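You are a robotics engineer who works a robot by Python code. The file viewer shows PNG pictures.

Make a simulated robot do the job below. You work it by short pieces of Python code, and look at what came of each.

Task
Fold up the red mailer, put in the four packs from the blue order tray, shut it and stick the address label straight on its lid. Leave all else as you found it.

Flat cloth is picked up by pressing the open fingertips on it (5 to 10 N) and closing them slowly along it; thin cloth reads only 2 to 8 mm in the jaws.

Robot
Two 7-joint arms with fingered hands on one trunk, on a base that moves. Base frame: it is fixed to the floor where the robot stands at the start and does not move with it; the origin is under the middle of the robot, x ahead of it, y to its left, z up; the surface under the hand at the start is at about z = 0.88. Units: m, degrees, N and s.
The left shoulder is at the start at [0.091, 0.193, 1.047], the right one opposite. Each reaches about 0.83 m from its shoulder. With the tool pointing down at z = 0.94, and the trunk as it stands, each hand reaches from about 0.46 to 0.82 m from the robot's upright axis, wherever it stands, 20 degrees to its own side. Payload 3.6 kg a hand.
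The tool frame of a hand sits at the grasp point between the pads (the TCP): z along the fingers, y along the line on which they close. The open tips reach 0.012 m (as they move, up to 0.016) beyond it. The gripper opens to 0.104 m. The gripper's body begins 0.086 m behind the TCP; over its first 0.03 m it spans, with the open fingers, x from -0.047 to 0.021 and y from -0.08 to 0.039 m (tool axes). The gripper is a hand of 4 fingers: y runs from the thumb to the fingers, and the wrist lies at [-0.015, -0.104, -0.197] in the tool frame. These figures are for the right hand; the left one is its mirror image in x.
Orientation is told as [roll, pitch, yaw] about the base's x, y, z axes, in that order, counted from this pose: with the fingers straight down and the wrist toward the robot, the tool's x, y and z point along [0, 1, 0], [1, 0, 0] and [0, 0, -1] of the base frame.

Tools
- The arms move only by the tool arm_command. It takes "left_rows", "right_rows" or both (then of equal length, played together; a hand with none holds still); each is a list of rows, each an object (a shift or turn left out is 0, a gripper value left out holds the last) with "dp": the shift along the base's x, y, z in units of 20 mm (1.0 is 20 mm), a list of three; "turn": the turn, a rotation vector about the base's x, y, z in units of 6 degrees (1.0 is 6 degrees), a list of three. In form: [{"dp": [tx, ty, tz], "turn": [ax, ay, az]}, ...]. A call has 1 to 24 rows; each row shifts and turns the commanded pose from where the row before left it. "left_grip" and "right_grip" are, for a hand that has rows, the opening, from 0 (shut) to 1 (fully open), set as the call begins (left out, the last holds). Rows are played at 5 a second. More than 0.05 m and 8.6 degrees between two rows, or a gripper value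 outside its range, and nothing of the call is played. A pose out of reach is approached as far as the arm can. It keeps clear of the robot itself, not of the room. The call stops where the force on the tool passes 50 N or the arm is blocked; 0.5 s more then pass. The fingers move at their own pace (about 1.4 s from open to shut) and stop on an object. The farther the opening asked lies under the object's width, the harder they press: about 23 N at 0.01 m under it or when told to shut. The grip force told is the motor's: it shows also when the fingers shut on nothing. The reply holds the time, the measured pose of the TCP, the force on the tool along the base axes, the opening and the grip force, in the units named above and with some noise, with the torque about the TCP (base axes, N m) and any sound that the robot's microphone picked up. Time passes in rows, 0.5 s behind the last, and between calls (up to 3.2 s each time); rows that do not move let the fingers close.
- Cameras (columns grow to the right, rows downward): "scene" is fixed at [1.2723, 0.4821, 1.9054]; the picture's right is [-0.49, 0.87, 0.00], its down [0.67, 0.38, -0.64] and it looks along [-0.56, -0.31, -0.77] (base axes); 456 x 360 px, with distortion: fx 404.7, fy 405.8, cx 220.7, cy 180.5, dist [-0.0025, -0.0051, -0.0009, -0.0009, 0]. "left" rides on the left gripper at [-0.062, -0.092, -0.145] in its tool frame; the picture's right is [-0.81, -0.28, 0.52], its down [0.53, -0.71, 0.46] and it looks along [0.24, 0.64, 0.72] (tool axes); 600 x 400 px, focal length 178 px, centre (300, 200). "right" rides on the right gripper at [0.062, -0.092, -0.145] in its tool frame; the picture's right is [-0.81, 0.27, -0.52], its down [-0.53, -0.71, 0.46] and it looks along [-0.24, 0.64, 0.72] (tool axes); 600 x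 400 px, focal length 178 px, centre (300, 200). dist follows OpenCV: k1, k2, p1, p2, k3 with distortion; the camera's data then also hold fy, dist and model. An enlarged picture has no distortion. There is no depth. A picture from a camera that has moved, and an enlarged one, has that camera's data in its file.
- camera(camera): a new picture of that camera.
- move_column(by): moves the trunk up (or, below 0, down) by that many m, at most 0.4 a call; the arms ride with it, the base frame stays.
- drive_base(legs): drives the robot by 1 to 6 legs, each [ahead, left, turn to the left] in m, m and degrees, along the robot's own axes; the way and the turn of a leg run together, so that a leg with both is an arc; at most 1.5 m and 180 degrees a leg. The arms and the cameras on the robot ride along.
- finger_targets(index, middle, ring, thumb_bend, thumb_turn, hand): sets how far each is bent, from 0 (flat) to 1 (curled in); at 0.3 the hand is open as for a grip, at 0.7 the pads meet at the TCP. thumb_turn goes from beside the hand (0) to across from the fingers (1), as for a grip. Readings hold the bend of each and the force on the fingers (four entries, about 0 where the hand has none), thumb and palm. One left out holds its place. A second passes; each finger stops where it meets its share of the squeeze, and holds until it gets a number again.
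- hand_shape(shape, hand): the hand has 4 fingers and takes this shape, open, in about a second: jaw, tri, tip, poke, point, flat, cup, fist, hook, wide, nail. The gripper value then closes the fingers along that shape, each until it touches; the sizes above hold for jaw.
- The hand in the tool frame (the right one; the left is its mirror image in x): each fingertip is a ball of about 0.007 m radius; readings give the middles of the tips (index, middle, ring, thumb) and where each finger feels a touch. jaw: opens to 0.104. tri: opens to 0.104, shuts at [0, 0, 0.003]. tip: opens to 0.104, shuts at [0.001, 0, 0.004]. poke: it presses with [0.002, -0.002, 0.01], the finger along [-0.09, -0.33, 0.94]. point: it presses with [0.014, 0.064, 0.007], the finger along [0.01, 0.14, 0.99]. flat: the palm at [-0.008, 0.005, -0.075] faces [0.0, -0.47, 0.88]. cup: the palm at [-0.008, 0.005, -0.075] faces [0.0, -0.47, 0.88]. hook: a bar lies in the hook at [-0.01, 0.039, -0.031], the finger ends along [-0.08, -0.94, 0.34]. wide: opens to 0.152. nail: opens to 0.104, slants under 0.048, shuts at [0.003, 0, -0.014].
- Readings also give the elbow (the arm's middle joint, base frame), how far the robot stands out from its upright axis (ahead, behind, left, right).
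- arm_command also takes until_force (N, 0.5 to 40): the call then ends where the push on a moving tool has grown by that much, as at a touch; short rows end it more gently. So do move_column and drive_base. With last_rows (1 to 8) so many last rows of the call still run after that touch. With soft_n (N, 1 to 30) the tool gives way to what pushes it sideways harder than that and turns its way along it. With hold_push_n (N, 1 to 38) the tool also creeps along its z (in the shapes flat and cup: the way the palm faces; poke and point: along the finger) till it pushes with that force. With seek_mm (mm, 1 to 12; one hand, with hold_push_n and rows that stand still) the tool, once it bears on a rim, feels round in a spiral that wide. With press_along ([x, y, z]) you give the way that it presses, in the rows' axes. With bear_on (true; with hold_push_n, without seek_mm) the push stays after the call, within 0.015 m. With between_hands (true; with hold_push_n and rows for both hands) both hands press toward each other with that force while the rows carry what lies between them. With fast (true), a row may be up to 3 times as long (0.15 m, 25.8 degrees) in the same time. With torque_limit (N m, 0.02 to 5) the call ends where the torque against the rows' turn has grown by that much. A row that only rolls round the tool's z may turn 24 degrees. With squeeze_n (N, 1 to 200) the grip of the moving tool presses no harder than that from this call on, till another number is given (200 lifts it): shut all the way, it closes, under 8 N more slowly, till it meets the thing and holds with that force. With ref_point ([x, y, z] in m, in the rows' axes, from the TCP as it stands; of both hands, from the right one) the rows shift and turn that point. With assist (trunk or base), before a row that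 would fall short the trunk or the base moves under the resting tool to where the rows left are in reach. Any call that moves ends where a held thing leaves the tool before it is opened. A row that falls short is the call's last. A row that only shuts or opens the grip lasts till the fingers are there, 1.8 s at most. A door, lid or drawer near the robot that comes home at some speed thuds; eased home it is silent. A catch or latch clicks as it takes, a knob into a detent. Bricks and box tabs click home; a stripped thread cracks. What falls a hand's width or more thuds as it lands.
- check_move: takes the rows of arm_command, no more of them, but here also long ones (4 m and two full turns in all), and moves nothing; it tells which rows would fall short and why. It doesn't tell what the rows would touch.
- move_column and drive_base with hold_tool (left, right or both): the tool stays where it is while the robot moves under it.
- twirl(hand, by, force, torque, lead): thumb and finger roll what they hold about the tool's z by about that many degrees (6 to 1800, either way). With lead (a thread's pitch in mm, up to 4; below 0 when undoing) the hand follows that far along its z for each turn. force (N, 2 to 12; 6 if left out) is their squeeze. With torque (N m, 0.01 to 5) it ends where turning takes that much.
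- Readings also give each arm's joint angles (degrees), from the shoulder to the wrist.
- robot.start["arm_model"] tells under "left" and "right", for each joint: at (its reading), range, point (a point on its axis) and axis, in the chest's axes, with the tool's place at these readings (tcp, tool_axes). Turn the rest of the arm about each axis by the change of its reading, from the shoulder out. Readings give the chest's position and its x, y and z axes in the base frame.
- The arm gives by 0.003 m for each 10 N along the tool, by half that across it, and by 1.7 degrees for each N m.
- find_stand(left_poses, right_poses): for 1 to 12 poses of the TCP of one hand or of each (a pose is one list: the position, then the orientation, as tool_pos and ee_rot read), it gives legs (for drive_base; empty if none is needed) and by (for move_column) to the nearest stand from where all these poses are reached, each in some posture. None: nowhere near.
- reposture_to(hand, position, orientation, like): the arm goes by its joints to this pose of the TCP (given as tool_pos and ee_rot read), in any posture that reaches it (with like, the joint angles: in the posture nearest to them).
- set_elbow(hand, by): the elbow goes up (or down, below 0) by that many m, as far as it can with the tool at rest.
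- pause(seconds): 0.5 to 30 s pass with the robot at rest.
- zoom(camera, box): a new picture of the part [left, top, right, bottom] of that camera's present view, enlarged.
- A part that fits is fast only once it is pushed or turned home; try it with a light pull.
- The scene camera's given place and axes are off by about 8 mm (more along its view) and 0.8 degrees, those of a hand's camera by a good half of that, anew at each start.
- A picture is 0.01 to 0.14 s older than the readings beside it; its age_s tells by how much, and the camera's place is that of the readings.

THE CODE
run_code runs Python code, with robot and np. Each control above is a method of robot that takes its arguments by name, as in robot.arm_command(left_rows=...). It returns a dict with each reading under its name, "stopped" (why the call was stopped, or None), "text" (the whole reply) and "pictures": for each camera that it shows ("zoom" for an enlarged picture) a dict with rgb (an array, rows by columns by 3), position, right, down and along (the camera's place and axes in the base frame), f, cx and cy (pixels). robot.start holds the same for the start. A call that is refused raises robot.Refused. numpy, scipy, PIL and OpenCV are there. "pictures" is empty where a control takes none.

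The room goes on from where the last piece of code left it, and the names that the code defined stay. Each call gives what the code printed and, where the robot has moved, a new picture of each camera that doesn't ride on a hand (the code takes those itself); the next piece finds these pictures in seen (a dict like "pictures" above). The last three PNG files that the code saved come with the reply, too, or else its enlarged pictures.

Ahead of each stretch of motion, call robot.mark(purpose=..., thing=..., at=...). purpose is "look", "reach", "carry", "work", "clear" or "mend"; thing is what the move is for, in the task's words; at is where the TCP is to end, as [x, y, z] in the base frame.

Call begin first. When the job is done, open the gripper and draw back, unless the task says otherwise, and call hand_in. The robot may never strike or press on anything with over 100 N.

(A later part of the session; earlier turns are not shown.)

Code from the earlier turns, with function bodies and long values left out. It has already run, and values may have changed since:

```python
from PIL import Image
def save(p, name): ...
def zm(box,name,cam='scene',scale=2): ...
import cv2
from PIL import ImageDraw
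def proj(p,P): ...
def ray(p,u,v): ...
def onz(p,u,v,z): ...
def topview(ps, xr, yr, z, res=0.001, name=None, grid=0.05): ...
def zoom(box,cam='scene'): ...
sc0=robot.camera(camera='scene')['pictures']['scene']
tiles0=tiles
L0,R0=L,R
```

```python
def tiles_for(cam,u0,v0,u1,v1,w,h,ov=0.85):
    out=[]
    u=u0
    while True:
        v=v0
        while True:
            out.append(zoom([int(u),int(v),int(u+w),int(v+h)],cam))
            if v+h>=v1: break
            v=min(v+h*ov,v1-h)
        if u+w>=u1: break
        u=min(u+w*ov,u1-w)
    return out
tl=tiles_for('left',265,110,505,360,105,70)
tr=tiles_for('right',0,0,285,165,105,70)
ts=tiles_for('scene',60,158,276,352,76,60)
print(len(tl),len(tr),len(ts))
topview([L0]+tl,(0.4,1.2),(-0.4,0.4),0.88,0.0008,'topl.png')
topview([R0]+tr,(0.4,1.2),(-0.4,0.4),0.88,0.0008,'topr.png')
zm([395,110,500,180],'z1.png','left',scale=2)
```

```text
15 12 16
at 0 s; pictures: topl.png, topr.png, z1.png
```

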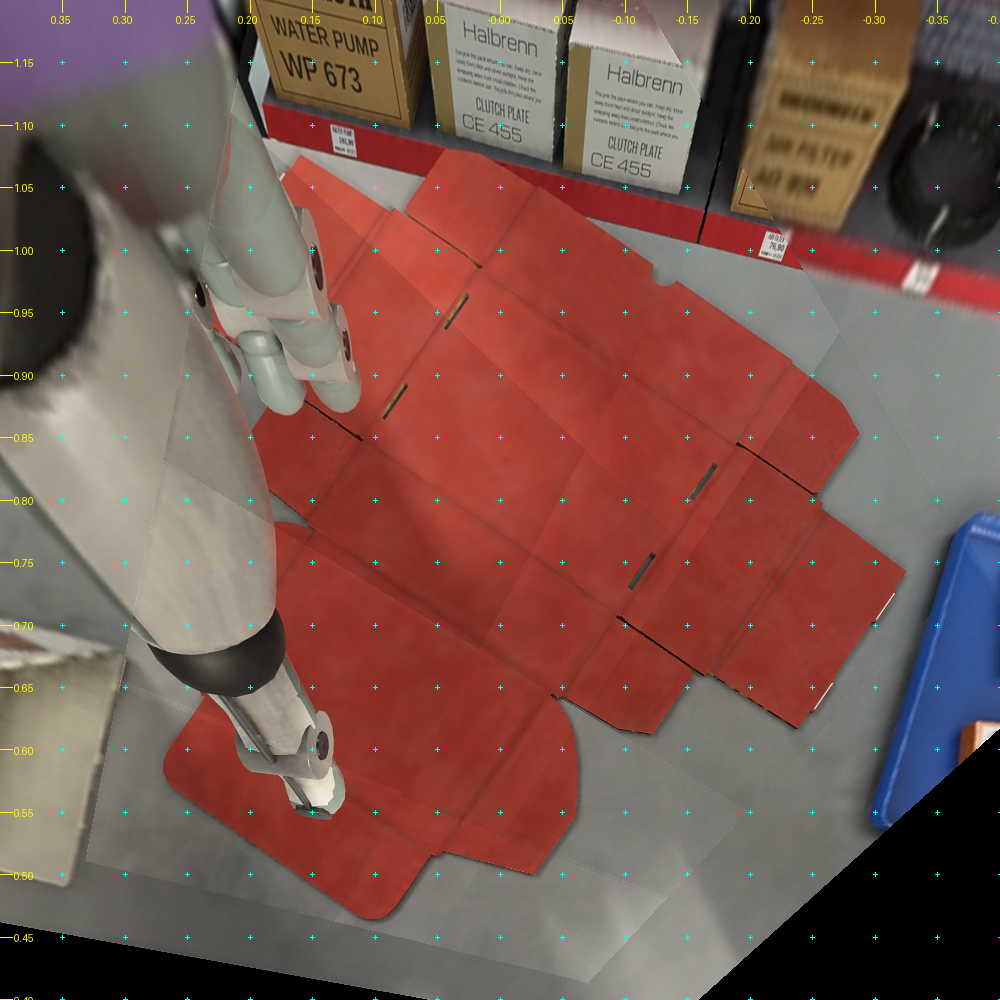

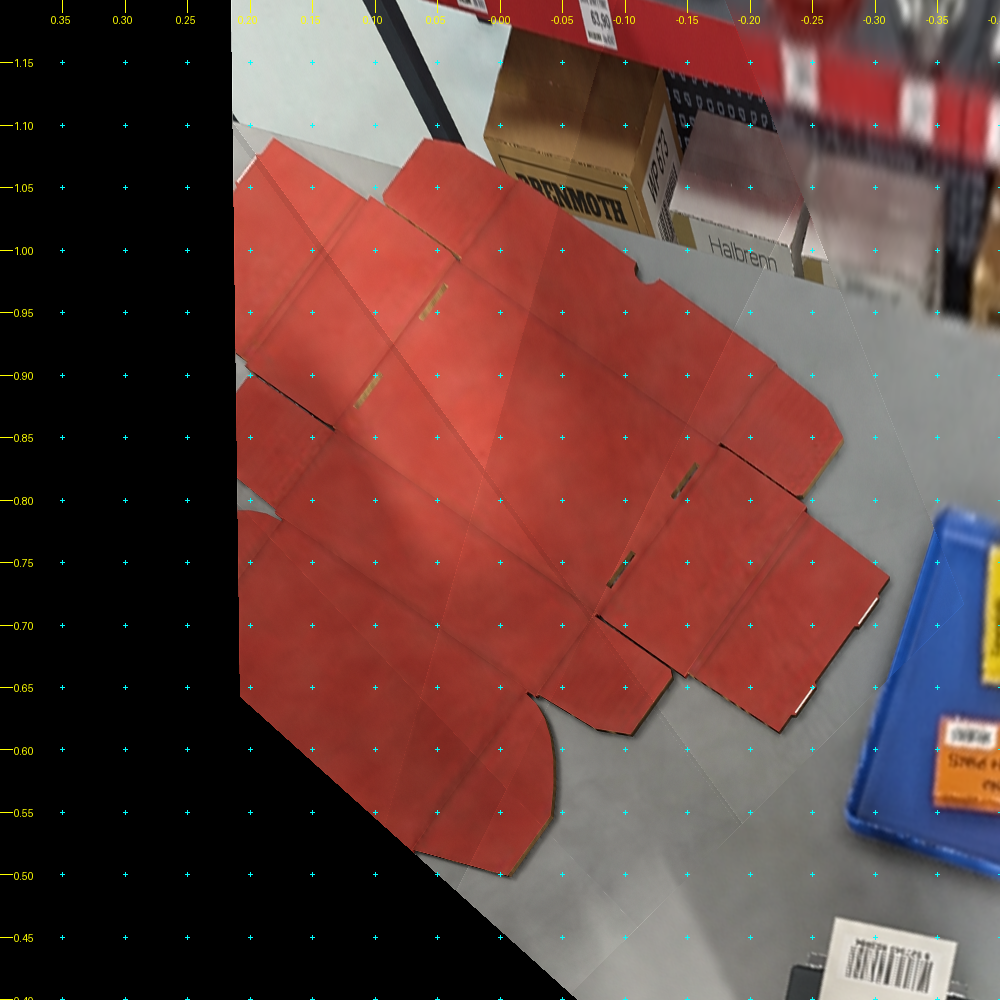

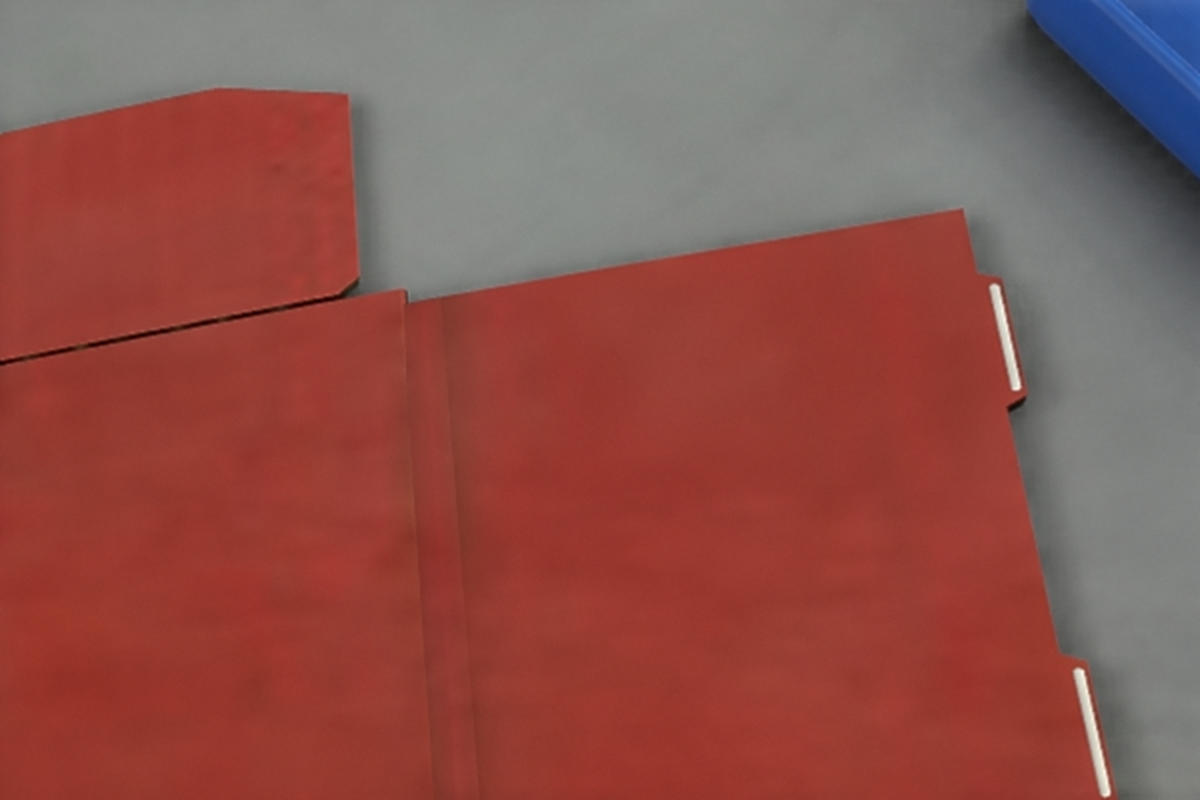

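```python
from scipy.optimize import least_squares
from scipy.spatial.transform import Rotation as Rot
def local(ps,c,z,half,res):
    return np.asarray(topview(ps,(c[0]-half,c[0]+half-1e-9),(c[1]-half,c[1]+half-1e-9),z,res,None,grid=0)).astype(float)
def redness(im):
    r,g,b=im[...,0],im[...,1],im[...,2]
    s=(r-g)/(r+20)
    return np.clip((s-0.25)/0.25,0,1).astype(np.float32)*np.clip((r-50)/50,0,1).astype(np.float32)
feat={'A':(472,259),'B':(727,433),'C':(610,605),'D':(355,430),'slotLF':(449,303),'slotLB':(388,391),'slotRF':(694,470),'slotRB':(633,559),
'sideL_f':(293,148),'sideL_b':(187,302),'sideR_f':(894,559),'sideR_b':(790,714),'earLF':(436,142),'earRF':(848,423),'earRB':(645,719),'earLB':(233,438),
'notch':(654,272),'dustR':(529,859),'dustL':(146,597),'tuckR':(370,906),'tuckL':(160,760),'lidRb':(549,683),'lidRf':(434,840),'lidLb':(303,515),'foldR_b':(700,659),'foldR_f':(808,483),'foldL_f':(390,202),'foldL_b':(274,376)}
S=[sc0]+ts; LL=[L0]+tl; RR=[R0]+tr
obs={}
res=0.0002
offs={'L':np.array([-0.008,-0.007]),'R':np.array([-0.006,0.011])}
for k,(c,r) in feat.items():
    P=np.array([1.2-r*0.0008,0.4-c*0.0008])
    T=redness(local(S,P,0.88,0.016,res))
    obs[k]={'S':P}
    for nm,ps in (('L',LL),('R',RR)):
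        Q=P+offs[nm]
        im=local(ps,Q,0.88,0.032,res)
        I=redness(im)
        m=cv2.matchTemplate(I,T,cv2.TM_CCOEFF_NORMED)
        i,j=np.unravel_index(m.argmax(),m.shape)
        d=np.array([-(i-(m.shape[0]-1)/2)*res,-(j-(m.shape[1]-1)/2)*res])
        obs[k][nm]=(Q+d,m.max())
    print(k,P.round(4),[(nm,((obs[k][nm][0]-P)*1000).round(1),round(float(obs[k][nm][1]),2)) for nm in 'LR'])
```

```text
A [0.9928 0.0224] [('L', array([-6.4, -7.2]), 0.8), ('R', array([-0.6,  8.8]), 0.78)]
B [ 0.8536 -0.1816] [('L', array([-8.6, -8.4]), 0.85), ('R', array([-9.4,  5.2]), 0.8)]
C [ 0.716 -0.088] [('L', array([-9.8, -7. ]), 0.96), ('R', array([-9.4,  9.4]), 0.96)]
D [0.856 0.116] [('L', array([-7.4, -6.2]), 0.95), ('R', array([ 0.8, 16. ]), 0.96)]
slotLF [0.9576 0.0408] [('L', array([-6.4, -6.2]), 0.99), ('R', array([ 0.8, 12. ]), 0.97)]
slotLB [0.8872 0.0896] [('L', array([-6.6, -5.6]), 0.99), ('R', array([ 1.6, 15.2]), 0.97)]
slotRF [ 0.824  -0.1552] [('L', array([-8.6, -7.4]), 0.99), ('R', array([-8.2,  7.2]), 0.98)]
slotRB [ 0.7528 -0.1064] [('L', array([-9. , -6.6]), 0.99), ('R', array([-7.8,  9.6]), 0.98)]
sideL_f [1.0816 0.1656] [('L', array([-12.4,  -1.8]), 0.66), ('R', array([ 7.4, 15.4]), 0.99)]
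sideL_b [0.9584 0.2504] [('L', array([-14.8, -15.2]), 0.45), ('R', array([10., 27.]), 0.0)]
sideR_f [ 0.7528 -0.3152] [('L', array([-9.8, -8.8]), 1.0), ('R', array([-14. ,   4.4]), 1.0)]
sideR_b [ 0.6288 -0.232 ] [('L', array([-11. ,  -7.4]), 1.0), ('R', array([-13.8,   7.6]), 1.0)]
earLF [1.0864 0.0512] [('L', array([ -7., -21.]), 0.66), ('R', array([2.8, 9.8]), 0.98)]
earRF [ 0.8616 -0.2784] [('L', array([-8.4, -8.8]), 1.0), ('R', array([-11.4,   4.2]), 1.0)]
earRB [ 0.6248 -0.116 ] [('L', array([-10.4,  -6.2]), 1.0), ('R', array([-11.,  11.]), 1.0)]
earLB [0.8496 0.2136] [('L', array([  5.2, -13.4]), 0.98), ('R', array([-20.2,   1. ]), 0.84)]
notch [ 0.9824 -0.1232] [('L', array([-7., -8.]), 1.0), ('R', array([-5.6,  5.6]), 0.99)]
dustR [ 0.5128 -0.0232] [('L', array([-11. ,  -4.8]), 1.0), ('R', array([-11.8,  16.4]), 1.0)]
dustL [0.7224 0.2832] [('L', array([8., 9.]), 0.0), ('R', array([10., 27.]), 0.0)]
tuckR [0.4752 0.104 ] [('L', array([-10.6,  -3.8]), 1.0), ('R', array([10., 27.]), 0.0)]
tuckL [0.592 0.272] [('L', array([-8.6, -3.2]), 1.0), ('R', array([10., 27.]), 0.0)]
lidRb [ 0.6536 -0.0392] [('L', array([-10.4,  -6. ]), 0.99), ('R', array([-9.4, 13. ]), 0.99)]
lidRf [0.528  0.0528] [('L', array([-10.8,  -4.4]), 0.99), ('R', array([-14.2,   4. ]), 0.72)]
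lidLb [0.788  0.1576] [('L', array([-8., -5.]), 0.98), ('R', array([ 0.2, 19.8]), 0.97)]
foldR_b [ 0.6728 -0.16  ] [('L', array([-10.4,  -7. ]), 0.99), ('R', array([-11.4,   9. ]), 0.98)]
foldR_f [ 0.8136 -0.2464] [('L', array([-9. , -8.4]), 0.99), ('R', array([-11.2,   4.8]), 0.97)]
foldL_f [1.0384 0.088 ] [('L', array([-6.4, -6.8]), 0.97), ('R', array([ 2.8, 11.6]), 0.98)]
foldL_b [0.8992 0.1808] [('L', array([-18., -22.]), 0.51), ('R', array([ 4.4, 19.6]), 0.98)]
at 0 s; pictures: none, as the robot has not moved
```

```python
cams={'S':sc0,'L':L0,'R':R0}
bad={('sideL_f','L'),('earLF','L'),('earLB','L'),('earLB','R'),('foldL_b','L'),('lidRf','R')}
O=[]
names=[]
for k,o in obs.items():
    l=[('S',o['S'])]+[(nm,o[nm][0]) for nm in 'LR' if o[nm][1]>0.93 and (k,nm) not in bad]
    if len(l)>1:
        names.append(k)
        for nm,q in l:
            d=np.array([q[0],q[1],0.88])-cams[nm]['position']; O.append((len(names)-1,nm,d/np.linalg.norm(d)))
flat=['C','D','slotLF','slotLB','slotRF','slotRB']
sig={'S':(0.006,0.6),'L':(0.003,0.35),'R':(0.003,0.35)}
def resid(x):
    cp={nm:x[6*i:6*i+6] for i,nm in enumerate('SLR')}
    z0=x[18]; P=x[19:].reshape(-1,3); r=[]
    for i,nm,d in O:
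        o=cams[nm]['position']+cp[nm][:3]; dd=Rot.from_rotvec(cp[nm][3:]).apply(d)
        v=P[i]-o; e=v-dd*(v@dd); r+=list(e/0.0002)
    for nm in 'SLR':
        r+=list(cp[nm][:3]/sig[nm][0])+list(cp[nm][3:]/np.radians(sig[nm][1]))
    for k in flat: r.append((P[names.index(k),2]-z0)/0.0002)
    r.append((z0-0.882)/0.005)
    return np.array(r)
x0=np.concatenate([np.zeros(18),[0.88]]+[[*obs[k]['S'],0.88] for k in names])
sol=least_squares(resid,x0,loss='soft_l1')
x=sol.x; print('z0',x[18]); 
for i,nm in enumerate('SLR'): print(nm,(x[6*i:6*i+3]*1000).round(1),np.degrees(x[6*i+3:6*i+6]).round(2))
PP=x[19:].reshape(-1,3)
for k,p in zip(names,PP): print(k,p.round(4),round((p[2]-x[18])*1000,1))
print(np.abs(sol.fun).max())
```

```text
z0 0.882346668228238
S [-2.  -4.4  2.2] [ 0.05  0.34 -0.5 ]
L [-1.8  5.3  1.2] [ 0.2   0.21 -0.18]
R [ 2.8 -2.1 -2.2] [-0.69 -0.07  0.2 ]
C [ 0.7014 -0.0885  0.8822] -0.2
D [0.844  0.115  0.8823] -0.1
slotLF [0.9452 0.0395 0.8823] -0.1
slotLB [0.8753 0.0889 0.8825] 0.1
slotRF [ 0.8095 -0.1559  0.8823] -0.0
slotRB [ 0.7386 -0.1065  0.8825] 0.2
sideL_f [1.0704 0.1636 0.8818] -0.6
sideR_f [ 0.7367 -0.3158  0.8824] 0.0
sideR_b [ 0.6129 -0.2316  0.8828] 0.5
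earLF [1.0743 0.0488 0.8816] -0.8
earRF [ 0.8462 -0.2794  0.8823] -0.1
earRB [ 0.61   -0.1152  0.883 ] 0.6
notch [ 0.9686 -0.1252  0.8817] -0.7
dustR [ 0.4984 -0.0213  0.8836] 1.2
tuckR [0.4617 0.1065 0.8838] 1.5
tuckL [0.5805 0.274  0.8837] 1.3
lidRb [ 0.6391 -0.0387  0.8825] 0.2
lidRf [0.514  0.0547 0.8833] 0.9
lidLb [0.776  0.1577 0.8825] 0.2
foldR_b [ 0.6576 -0.1598  0.8827] 0.3
foldR_f [ 0.7983 -0.2474  0.8822] -0.1
foldL_f [1.0265 0.0859 0.8814] -0.9
foldL_b [0.8879 0.1802 0.8825] 0.1
2.027447797716131
at 0 s; pictures: none, as the robot has not moved
```

```python
zm([175,95,235,155],'z1.png')
zm([270,255,360,315],'z2.png','left',scale=2)
zm([235,155,325,215],'z3.png','left',scale=2)
```

```text
at 0 s; pictures: z1.png, z2.png, z3.png
```

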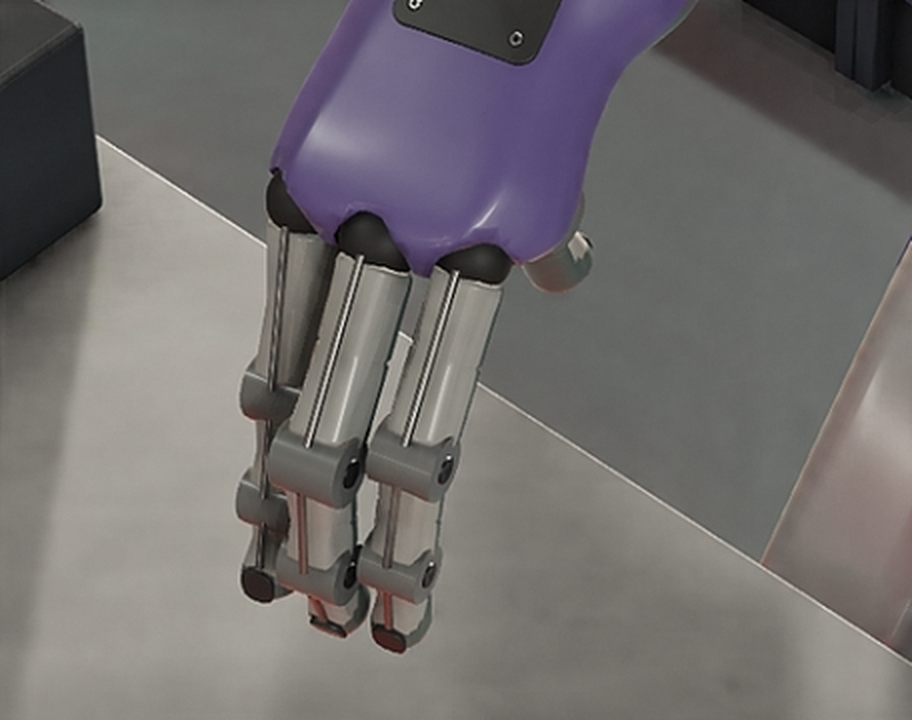

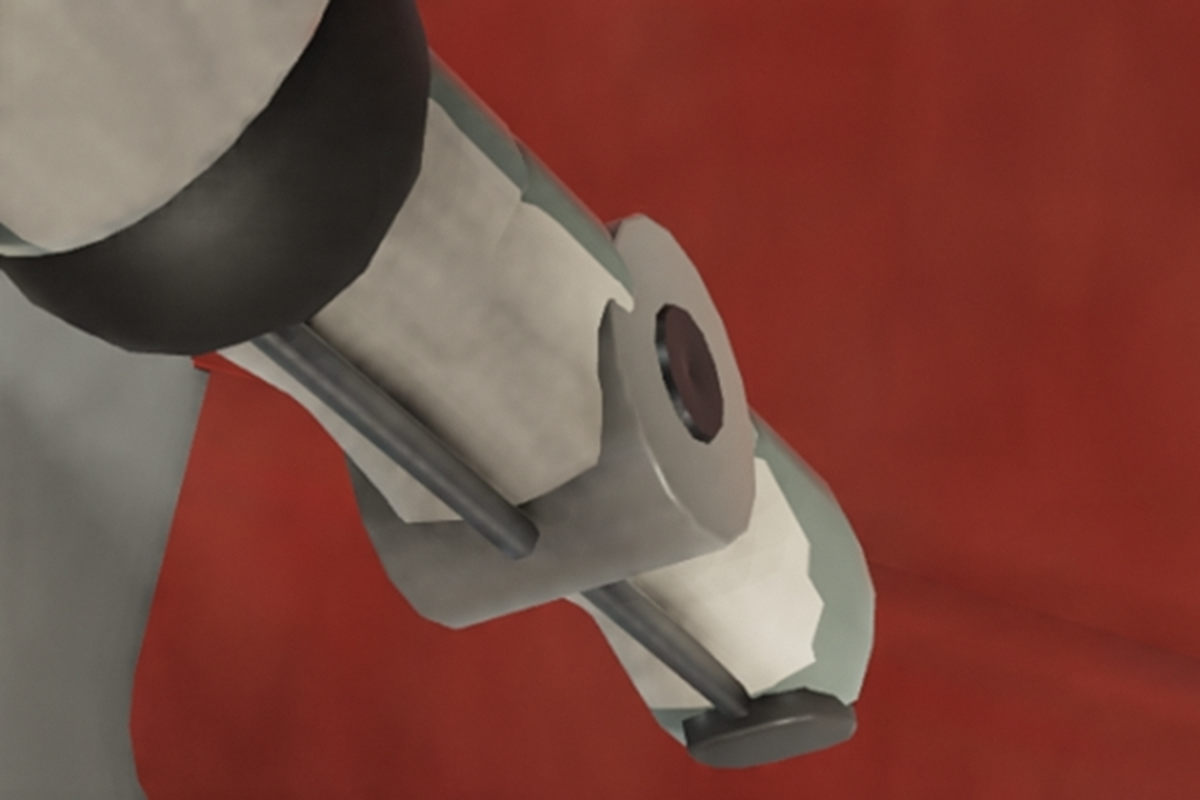

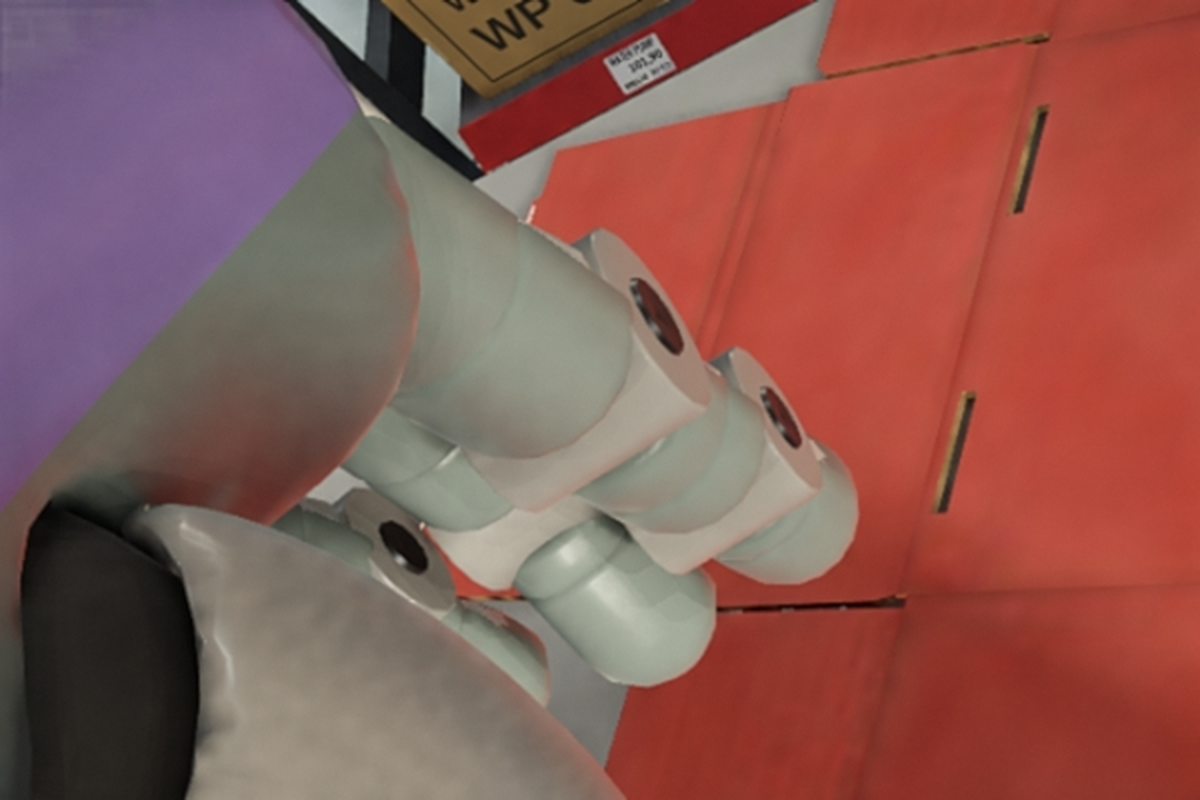

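```python
zm([65,0,165,90],'z1.png')
zm([130,0,350,180],'z2.png')
zm([235,265,325,325],'z3.png','right',scale=2)
```

```text
at 0 s; pictures: z1.png, z2.png, z3.png
```

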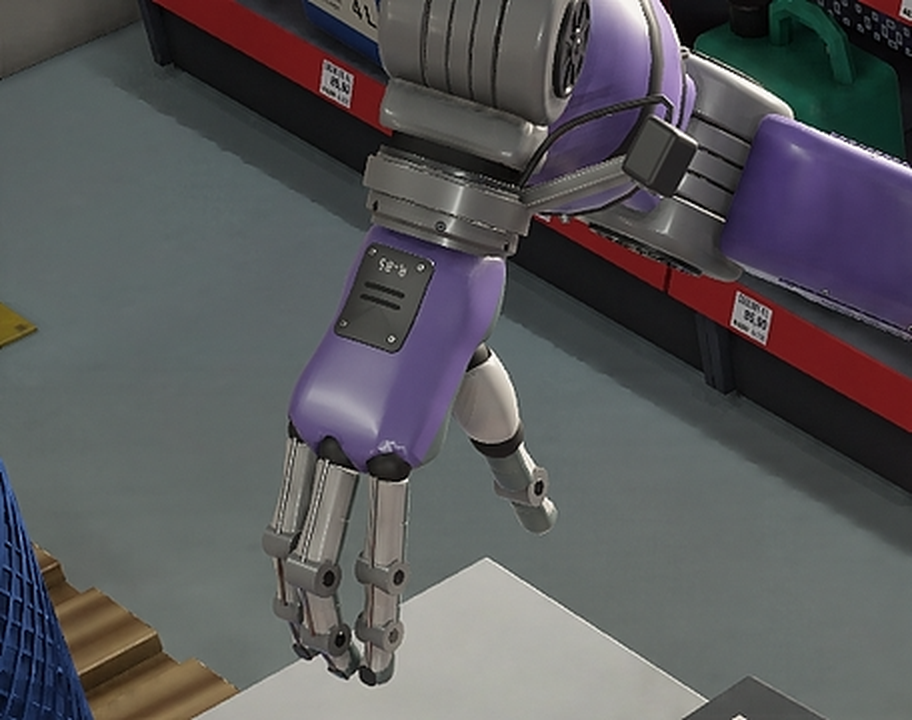

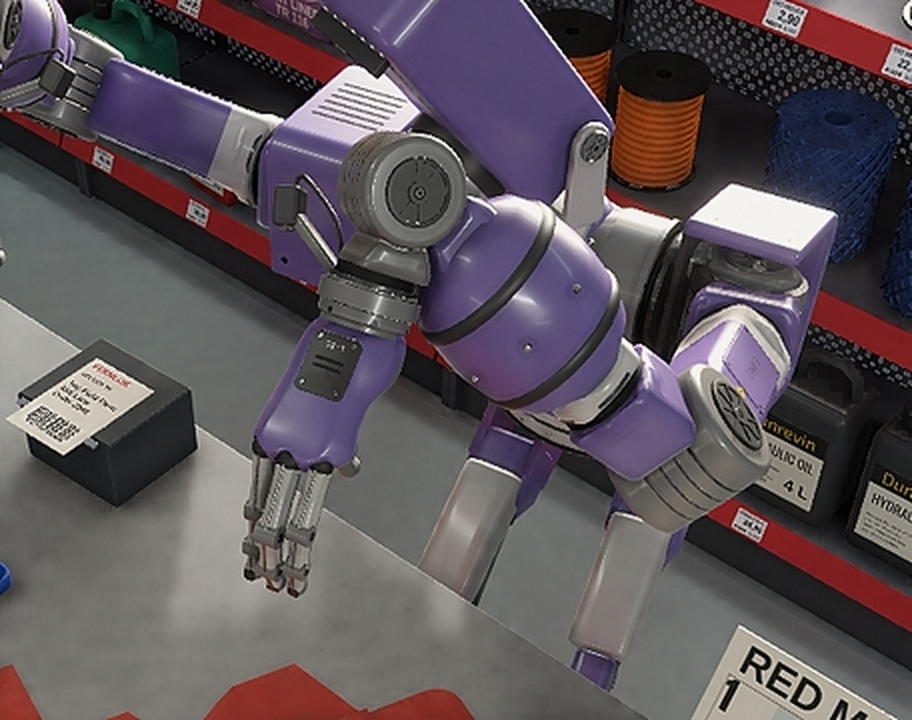

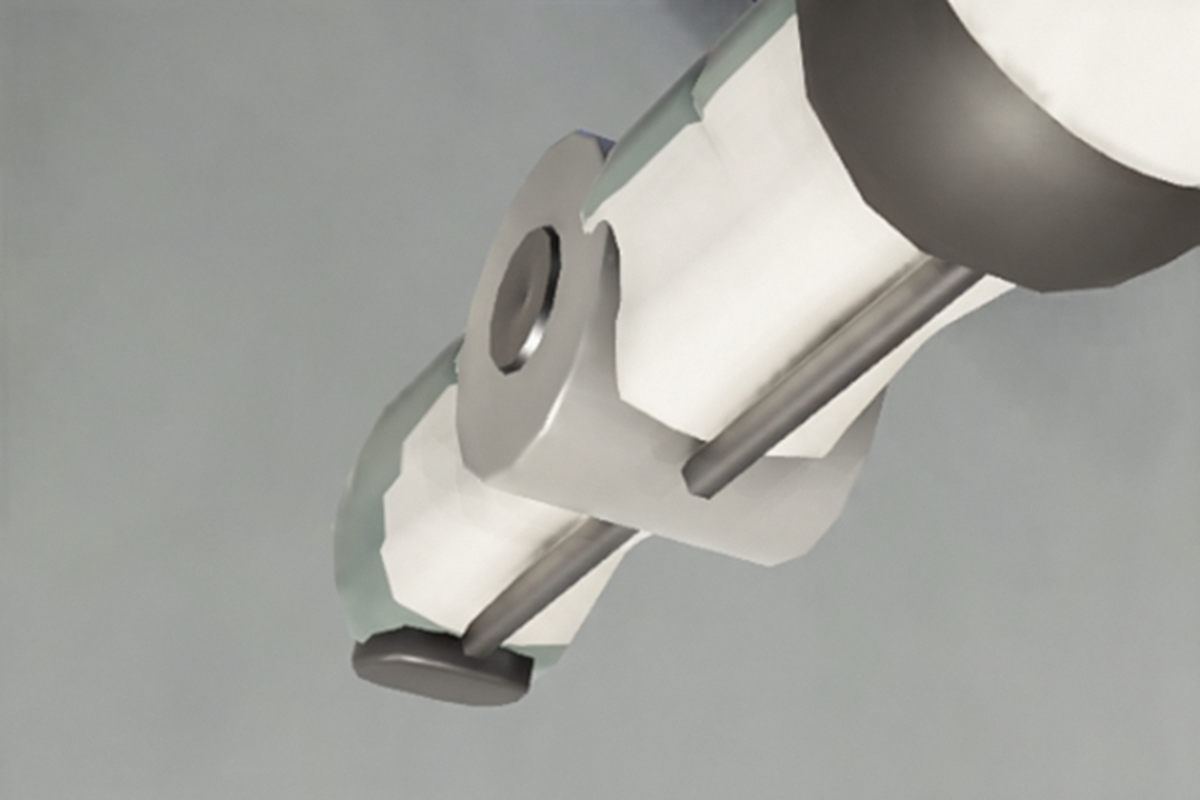

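```python
CAL={nm:x[6*i:6*i+6].copy() for i,nm in enumerate('SLR')}
sall=[sc0]+tiles_for('scene',0,0,456,360,152,120)
topview(sall,(-1.5,2.5),(-3,2),0.0,0.005,'top.png',grid=0.5)
la=[L0]+tiles_for('left',0,0,600,400,210,140)
ra=[R0]+tiles_for('right',0,0,600,400,210,140)
topview(la,(-1,4),(-3,4),0.0,0.006,'topl.png',grid=0.5)
topview(ra,(-1,4),(-4,3),0.0,0.006,'topr.png',grid=0.5)
```

```text
at 0 s; pictures: top.png, topl.png, topr.png
```

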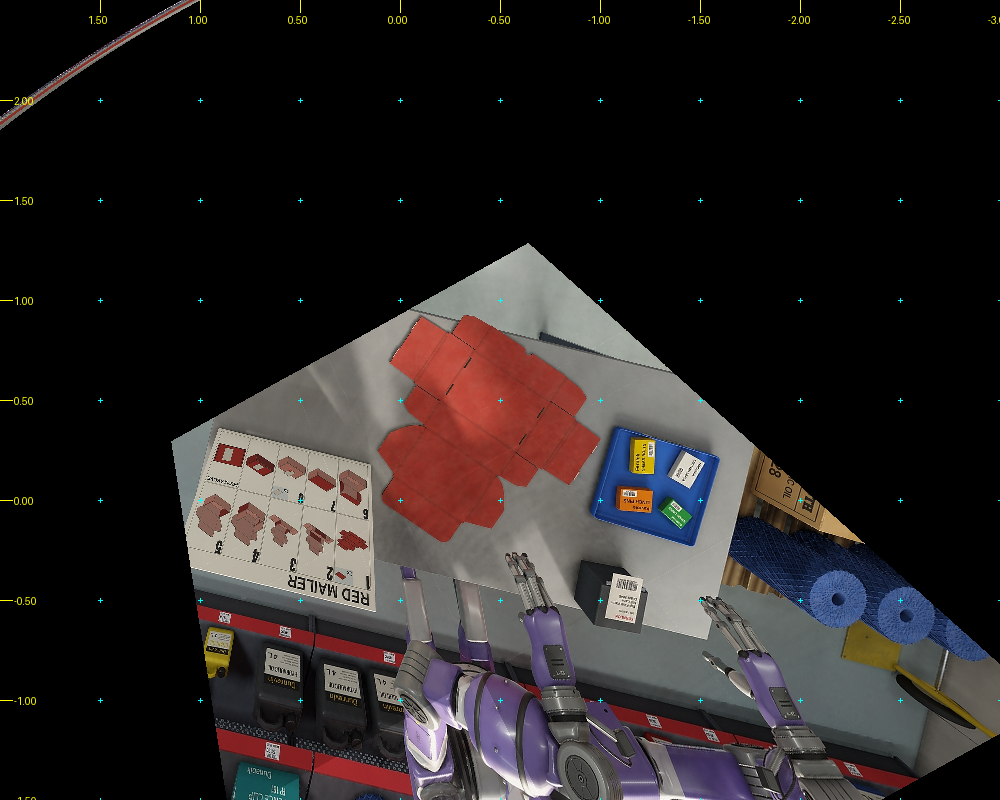

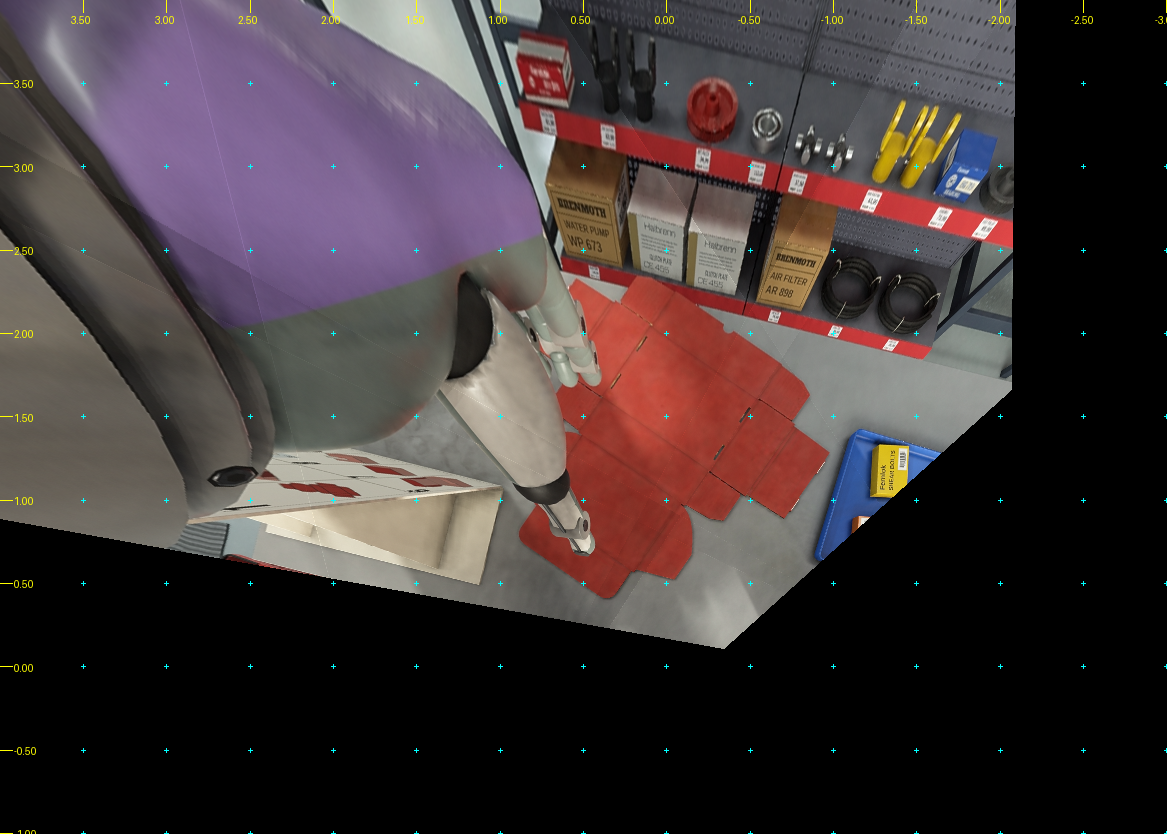

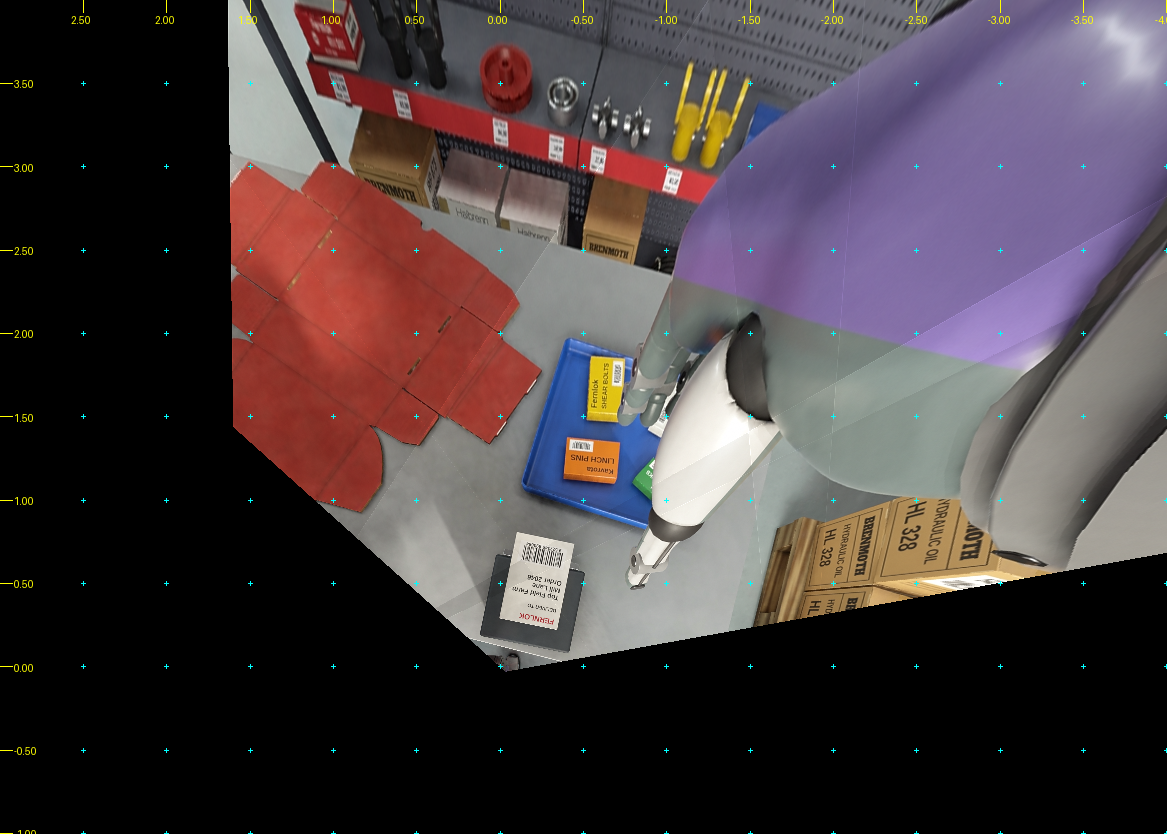

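```python
R_DOWN=np.array([[0,1,0],[1,0,0],[0,0,-1.]]).T  # columns: tool x,y,z
def Rof(rpy): return Rot.from_euler('xyz',rpy,degrees=True).as_matrix()@R_DOWN
def rpyof(Rm): return Rot.from_matrix(Rm@R_DOWN.T).as_euler('xyz',degrees=True)
st=robot.start
CALT={}
for nm,h in (('L','left'),('R','right')):
    Rm=Rof(st[h+'_ee_rot']); CALT[h]=np.concatenate([Rm.T@CAL[nm][:3],Rm.T@CAL[nm][3:]])
def fix(p,cam,Rm=None):
    q=dict(p)
    if cam=='scene': c=CAL['S']; dt,dr=c[:3],c[3:]
    else: c=CALT[cam]; dt,dr=Rm@c[:3],Rm@c[3:]
    q['position']=np.asarray(p['position'])+dt
    r=Rot.from_rotvec(dr)
    for k in ('right','down','along'): q[k]=r.apply(np.asarray(p[k]))
    return q
sF=[fix(p,'scene') for p in sall+ts]
topview(sF,(0.15,1.2),(-0.8,0.8),0.8795,0.00125,'top.png')
# fingertip overlay
def tips(r,h):
    return np.asarray(r[h+'_tool_pos'])+np.asarray(r[h+'_fingertips'])@Rof(r[h+'_ee_rot']).T
def overlay(p,pts,name,scale=2,rad=0.007,lines=()):
    im=Image.fromarray(np.asarray(p['rgb']).astype(np.uint8)); im=im.resize((im.width*scale,im.height*scale),Image.LANCZOS); d=ImageDraw.Draw(im)
    if len(pts):
        uv,z=proj(p,np.asarray(pts))
        for (u,v),zz in zip(uv,z):
            r=p['f']*rad/zz*scale; u=(u+0.5)*scale-0.5; v=(v+0.5)*scale-0.5; d.ellipse([u-r,v-r,u+r,v+r],outline=(0,255,0))
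    for ln in lines:
        uv,z=proj(p,np.asarray(ln))
        if (z>0.01).all(): d.line([((u+0.5)*scale-0.5,(v+0.5)*scale-0.5) for u,v in uv],fill=(0,255,255))
    if name: im.save(name)
    return im
a=overlay(fix(zoom([175,110,226,150]),'scene'),tips(st,'left'),None)
b=overlay(fix(zoom([85,50,136,90]),'scene'),tips(st,'right'),None)
W=Image.new('RGB',(1824,720)); W.paste(a,(0,0)); W.paste(b,(912,0)); W.save('z1.png')
```

```text
at 0 s; pictures: top.png, z1.png
```

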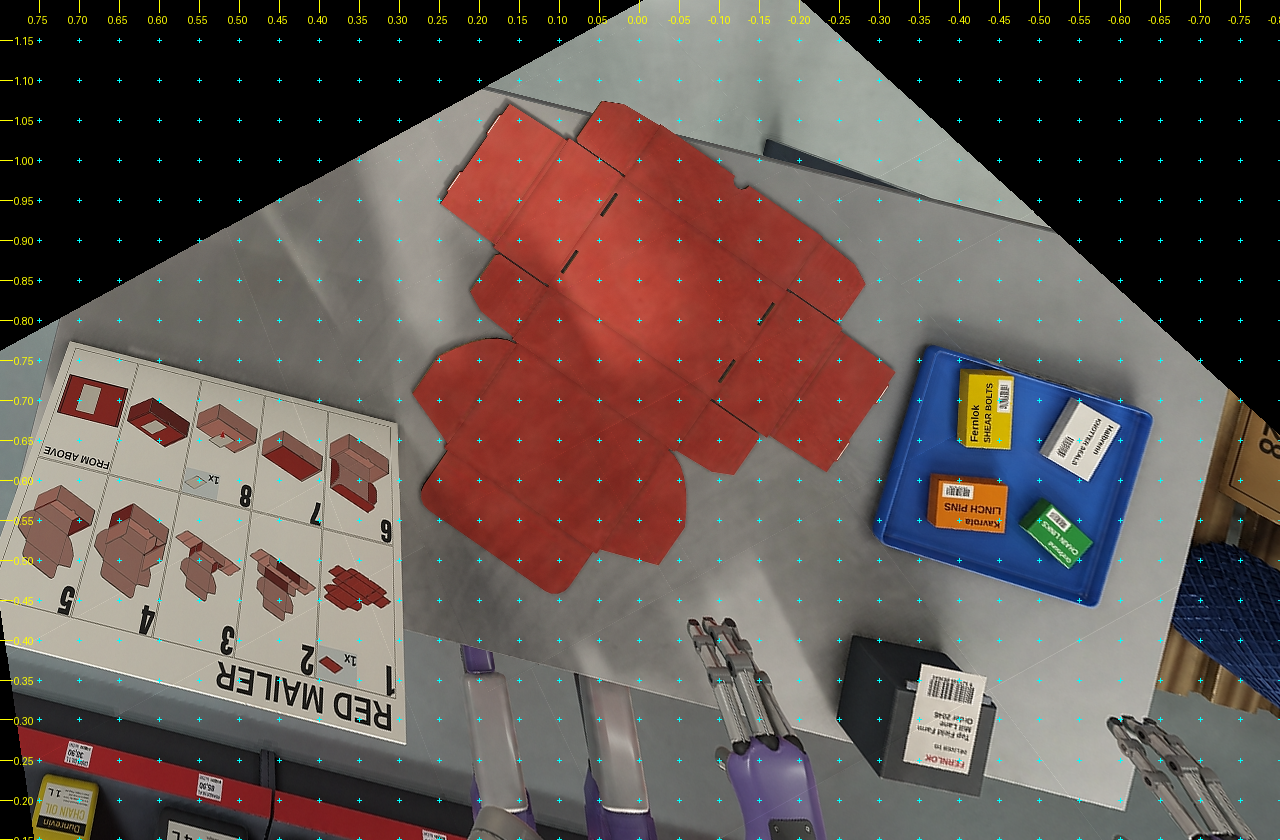

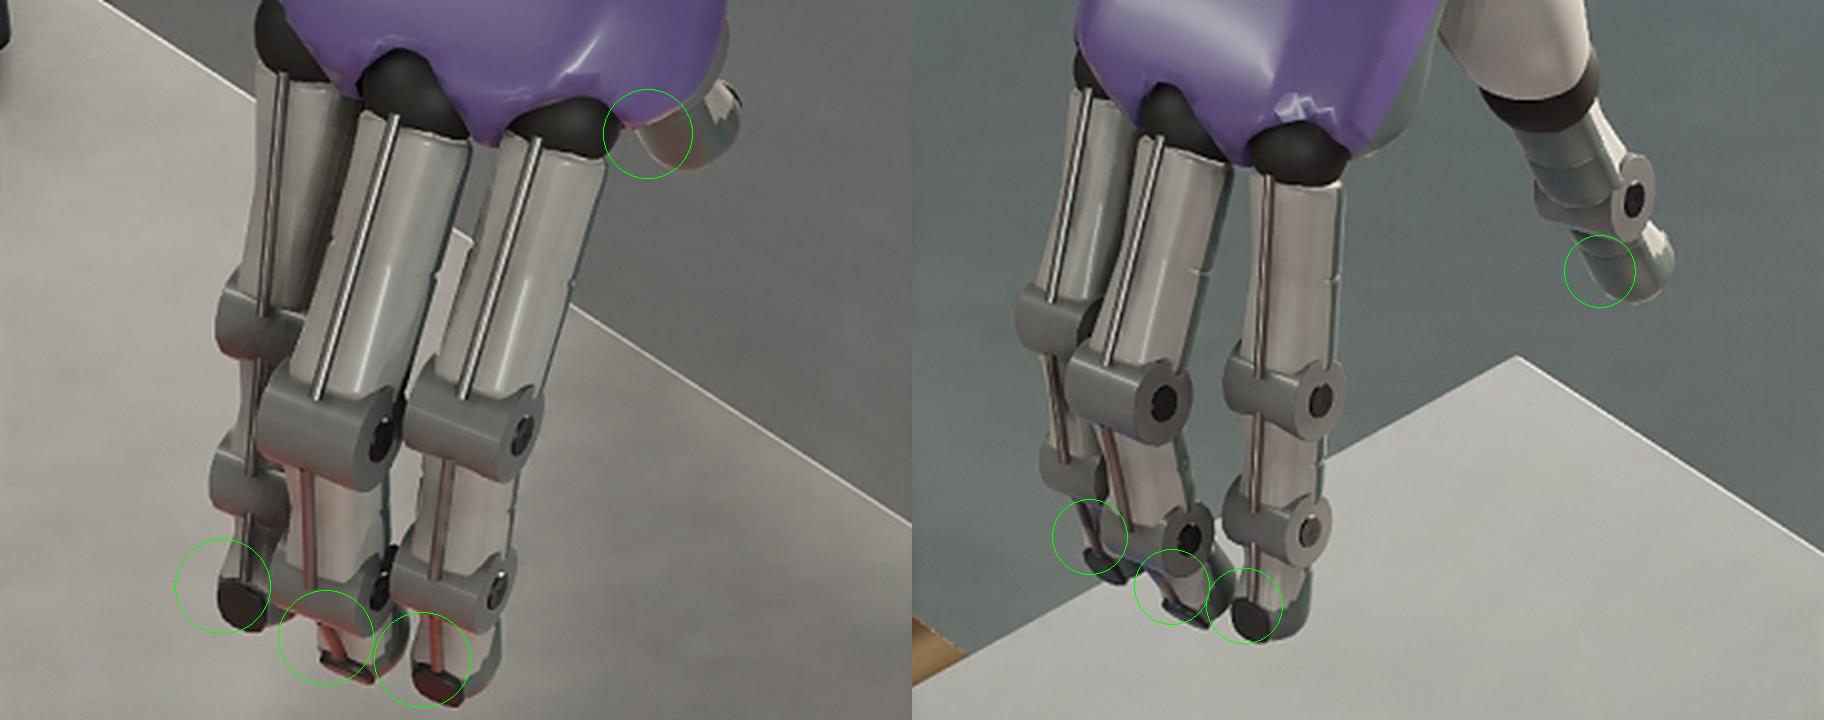

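```python
zl1=zoom([275,262,365,322],'left'); zl2=zoom([245,160,335,220],'left')
zr1=zoom([235,265,325,325],'right'); zr2=zoom([270,160,360,220],'right')
rd=robot.camera(camera='left')
print(rd.keys())
ims=[overlay(zl1,tips(st,'left'),None,1),overlay(zl2,tips(st,'left'),None,1),overlay(zr1,tips(st,'right'),None,1),overlay(zr2,tips(st,'right'),None,1)]
W=Image.new('RGB',(1200,800))
for i,m in enumerate(ims): W.paste(m,(600*(i%2),400*(i//2)))
W.save('z1.png')
```

```text
dict_keys(['stopped', 'text', 'taken', 'pictures'])
at 0 s; pictures: z1.png
```

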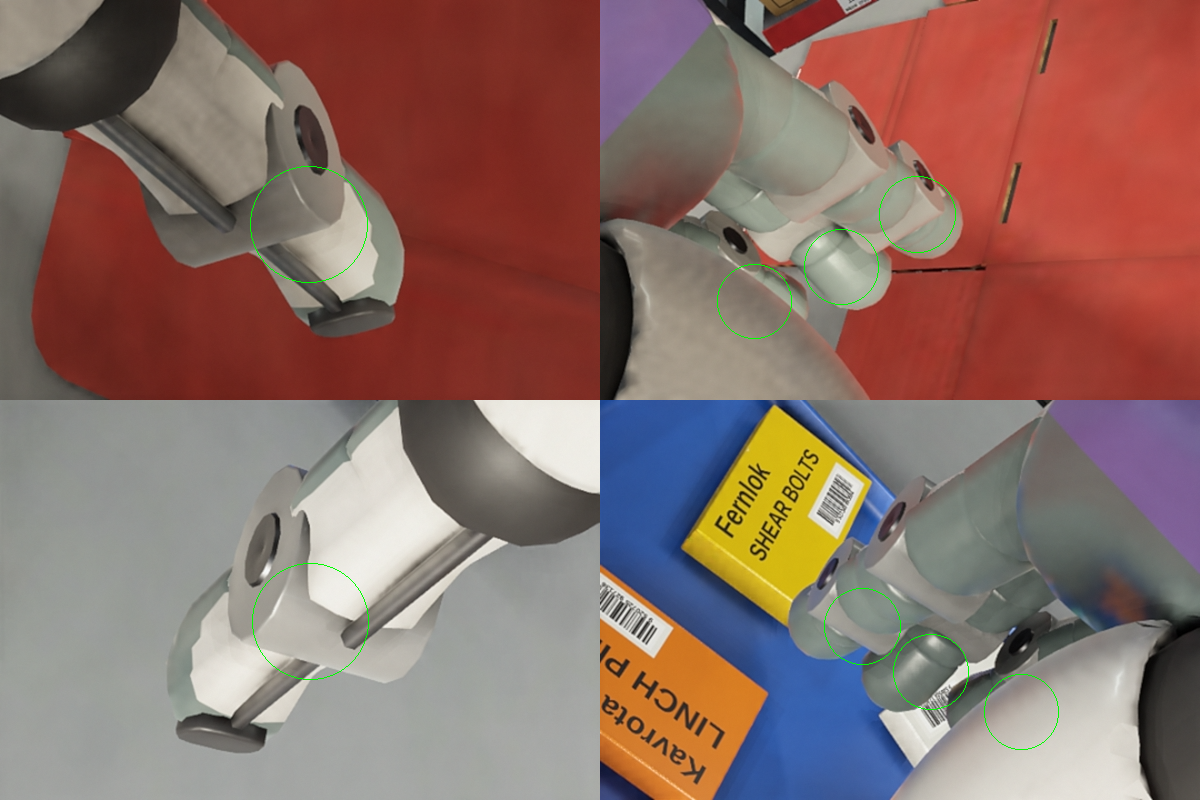

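```python
zs1=zoom([175,110,226,150]); zs2=zoom([85,50,136,90])
nomR=np.array([[0.0062,0.0585,0.003],[-0.011,0.059,0.004],[-0.0285,0.0598,0],[0,-0.059,0.002]]); nomL=nomR*[-1,1,1]
TL=np.asarray(st['left_tool_pos'])+nomL@Rof(st['left_ee_rot']).T
TR=np.asarray(st['right_tool_pos'])+nomR@Rof(st['right_ee_rot']).T
K=[('S',ray(zs1,457/2,660/2),TL[0]),('S',ray(zs1,362/2,634/2),TL[1]),('S',ray(zs1,693/2,124/2),TL[3]),
   ('S',ray(zs2,362/2,603/2),TR[0]),('S',ray(zs2,288/2,585/2),TR[1]),('S',ray(zs2,723/2,265/2),TR[3]),
   ('L',ray(zl1,345,267),TL[3]),('L',ray(zl2,324,221),TL[0]),('L',ray(zl2,253,272),TL[1]),
   ('R',ray(zr1,226,273),TR[3]),('R',ray(zr2,227,221),TR[0]),('R',ray(zr2,300,274),TR[1])]
def resid2(x):
    r=list(resid(x)); cp={nm:x[6*i:6*i+6] for i,nm in enumerate('SLR')}
    for nm,d,P in K:
        o=cams[nm]['position']+cp[nm][:3]; dd=Rot.from_rotvec(cp[nm][3:]).apply(d)
        v=P-o; r+=list((v-dd*(v@dd))/0.0006)
    return np.array(r)
sol=least_squares(resid2,sol.x,loss='soft_l1'); x=sol.x
print('z0',x[18], 'tip res mm',(sol.fun[-36:]*0.6).round(1))
CAL={nm:x[6*i:6*i+6].copy() for i,nm in enumerate('SLR')}
for nm in 'SLR': print(nm,(CAL[nm][:3]*1000).round(1),np.degrees(CAL[nm][3:]).round(2))
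for nm,h in (('L','left'),('R','right')):
    Rm=Rof(st[h+'_ee_rot']); CALT[h]=np.concatenate([Rm.T@CAL[nm][:3],Rm.T@CAL[nm][3:]])
PP=x[19:].reshape(-1,3)
for k,p in zip(names,PP): print(k,p.round(4),round((p[2]-x[18])*1000,1))
Z0=x[18]
zb=zm([365,290,425,338],'z1.png')
```

```text
z0 0.8831290228600075 tip res mm [  7.2 -27.9   8.8  -0.7   0.4   0.3   0.8  -0.2  -0.6  -0.    0.    0.
  -0.5  -0.1   0.5   0.4  -0.5   0.1   2.6   0.5   0.7  -0.2   0.3  -0.1
  -0.3   0.4  -0.1   1.4  -0.3   0.3  -0.5   0.2  -0.6  -0.5   0.1  -0.5]
S [  1.3 -11.1   1.3] [ 0.07  0.34 -0.56]
L [2.4 0.9 1.2] [ 0.17  0.2  -0.25]
R [ 6.9 -6.1 -2.2] [-0.69 -0.09  0.14]
C [ 0.7052 -0.0933  0.883 ] -0.2
D [0.8477 0.1096 0.8831] -0.1
slotLF [0.9487 0.0342 0.8831] -0.1
slotLB [0.8789 0.0835 0.8833] 0.2
slotRF [ 0.813  -0.1607  0.8831] -0.0
slotRB [ 0.7423 -0.1113  0.8833] 0.2
sideL_f [1.0738 0.1579 0.8826] -0.5
sideR_f [ 0.7402 -0.3203  0.8831] 0.0
sideR_b [ 0.6167 -0.236   0.8836] 0.4
earLF [1.0776 0.0433 0.8824] -0.7
earRF [ 0.8495 -0.2841  0.8831] -0.1
earRB [ 0.6139 -0.1199  0.8837] 0.6
notch [ 0.9718 -0.1302  0.8825] -0.6
dustR [ 0.5026 -0.0261  0.8843] 1.2
tuckR [0.4662 0.1015 0.8847] 1.6
tuckL [0.5849 0.2686 0.8845] 1.3
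lidRb [ 0.643  -0.0435  0.8833] 0.1
lidRf [0.5183 0.0498 0.8841] 1.0
lidLb [0.7799 0.1523 0.8833] 0.2
foldR_b [ 0.6613 -0.1644  0.8834] 0.3
foldR_f [ 0.8018 -0.252   0.883 ] -0.1
foldL_f [1.0299 0.0804 0.8822] -0.9
foldL_b [0.8916 0.1746 0.8833] 0.2
at 0 s; pictures: z1.png
```

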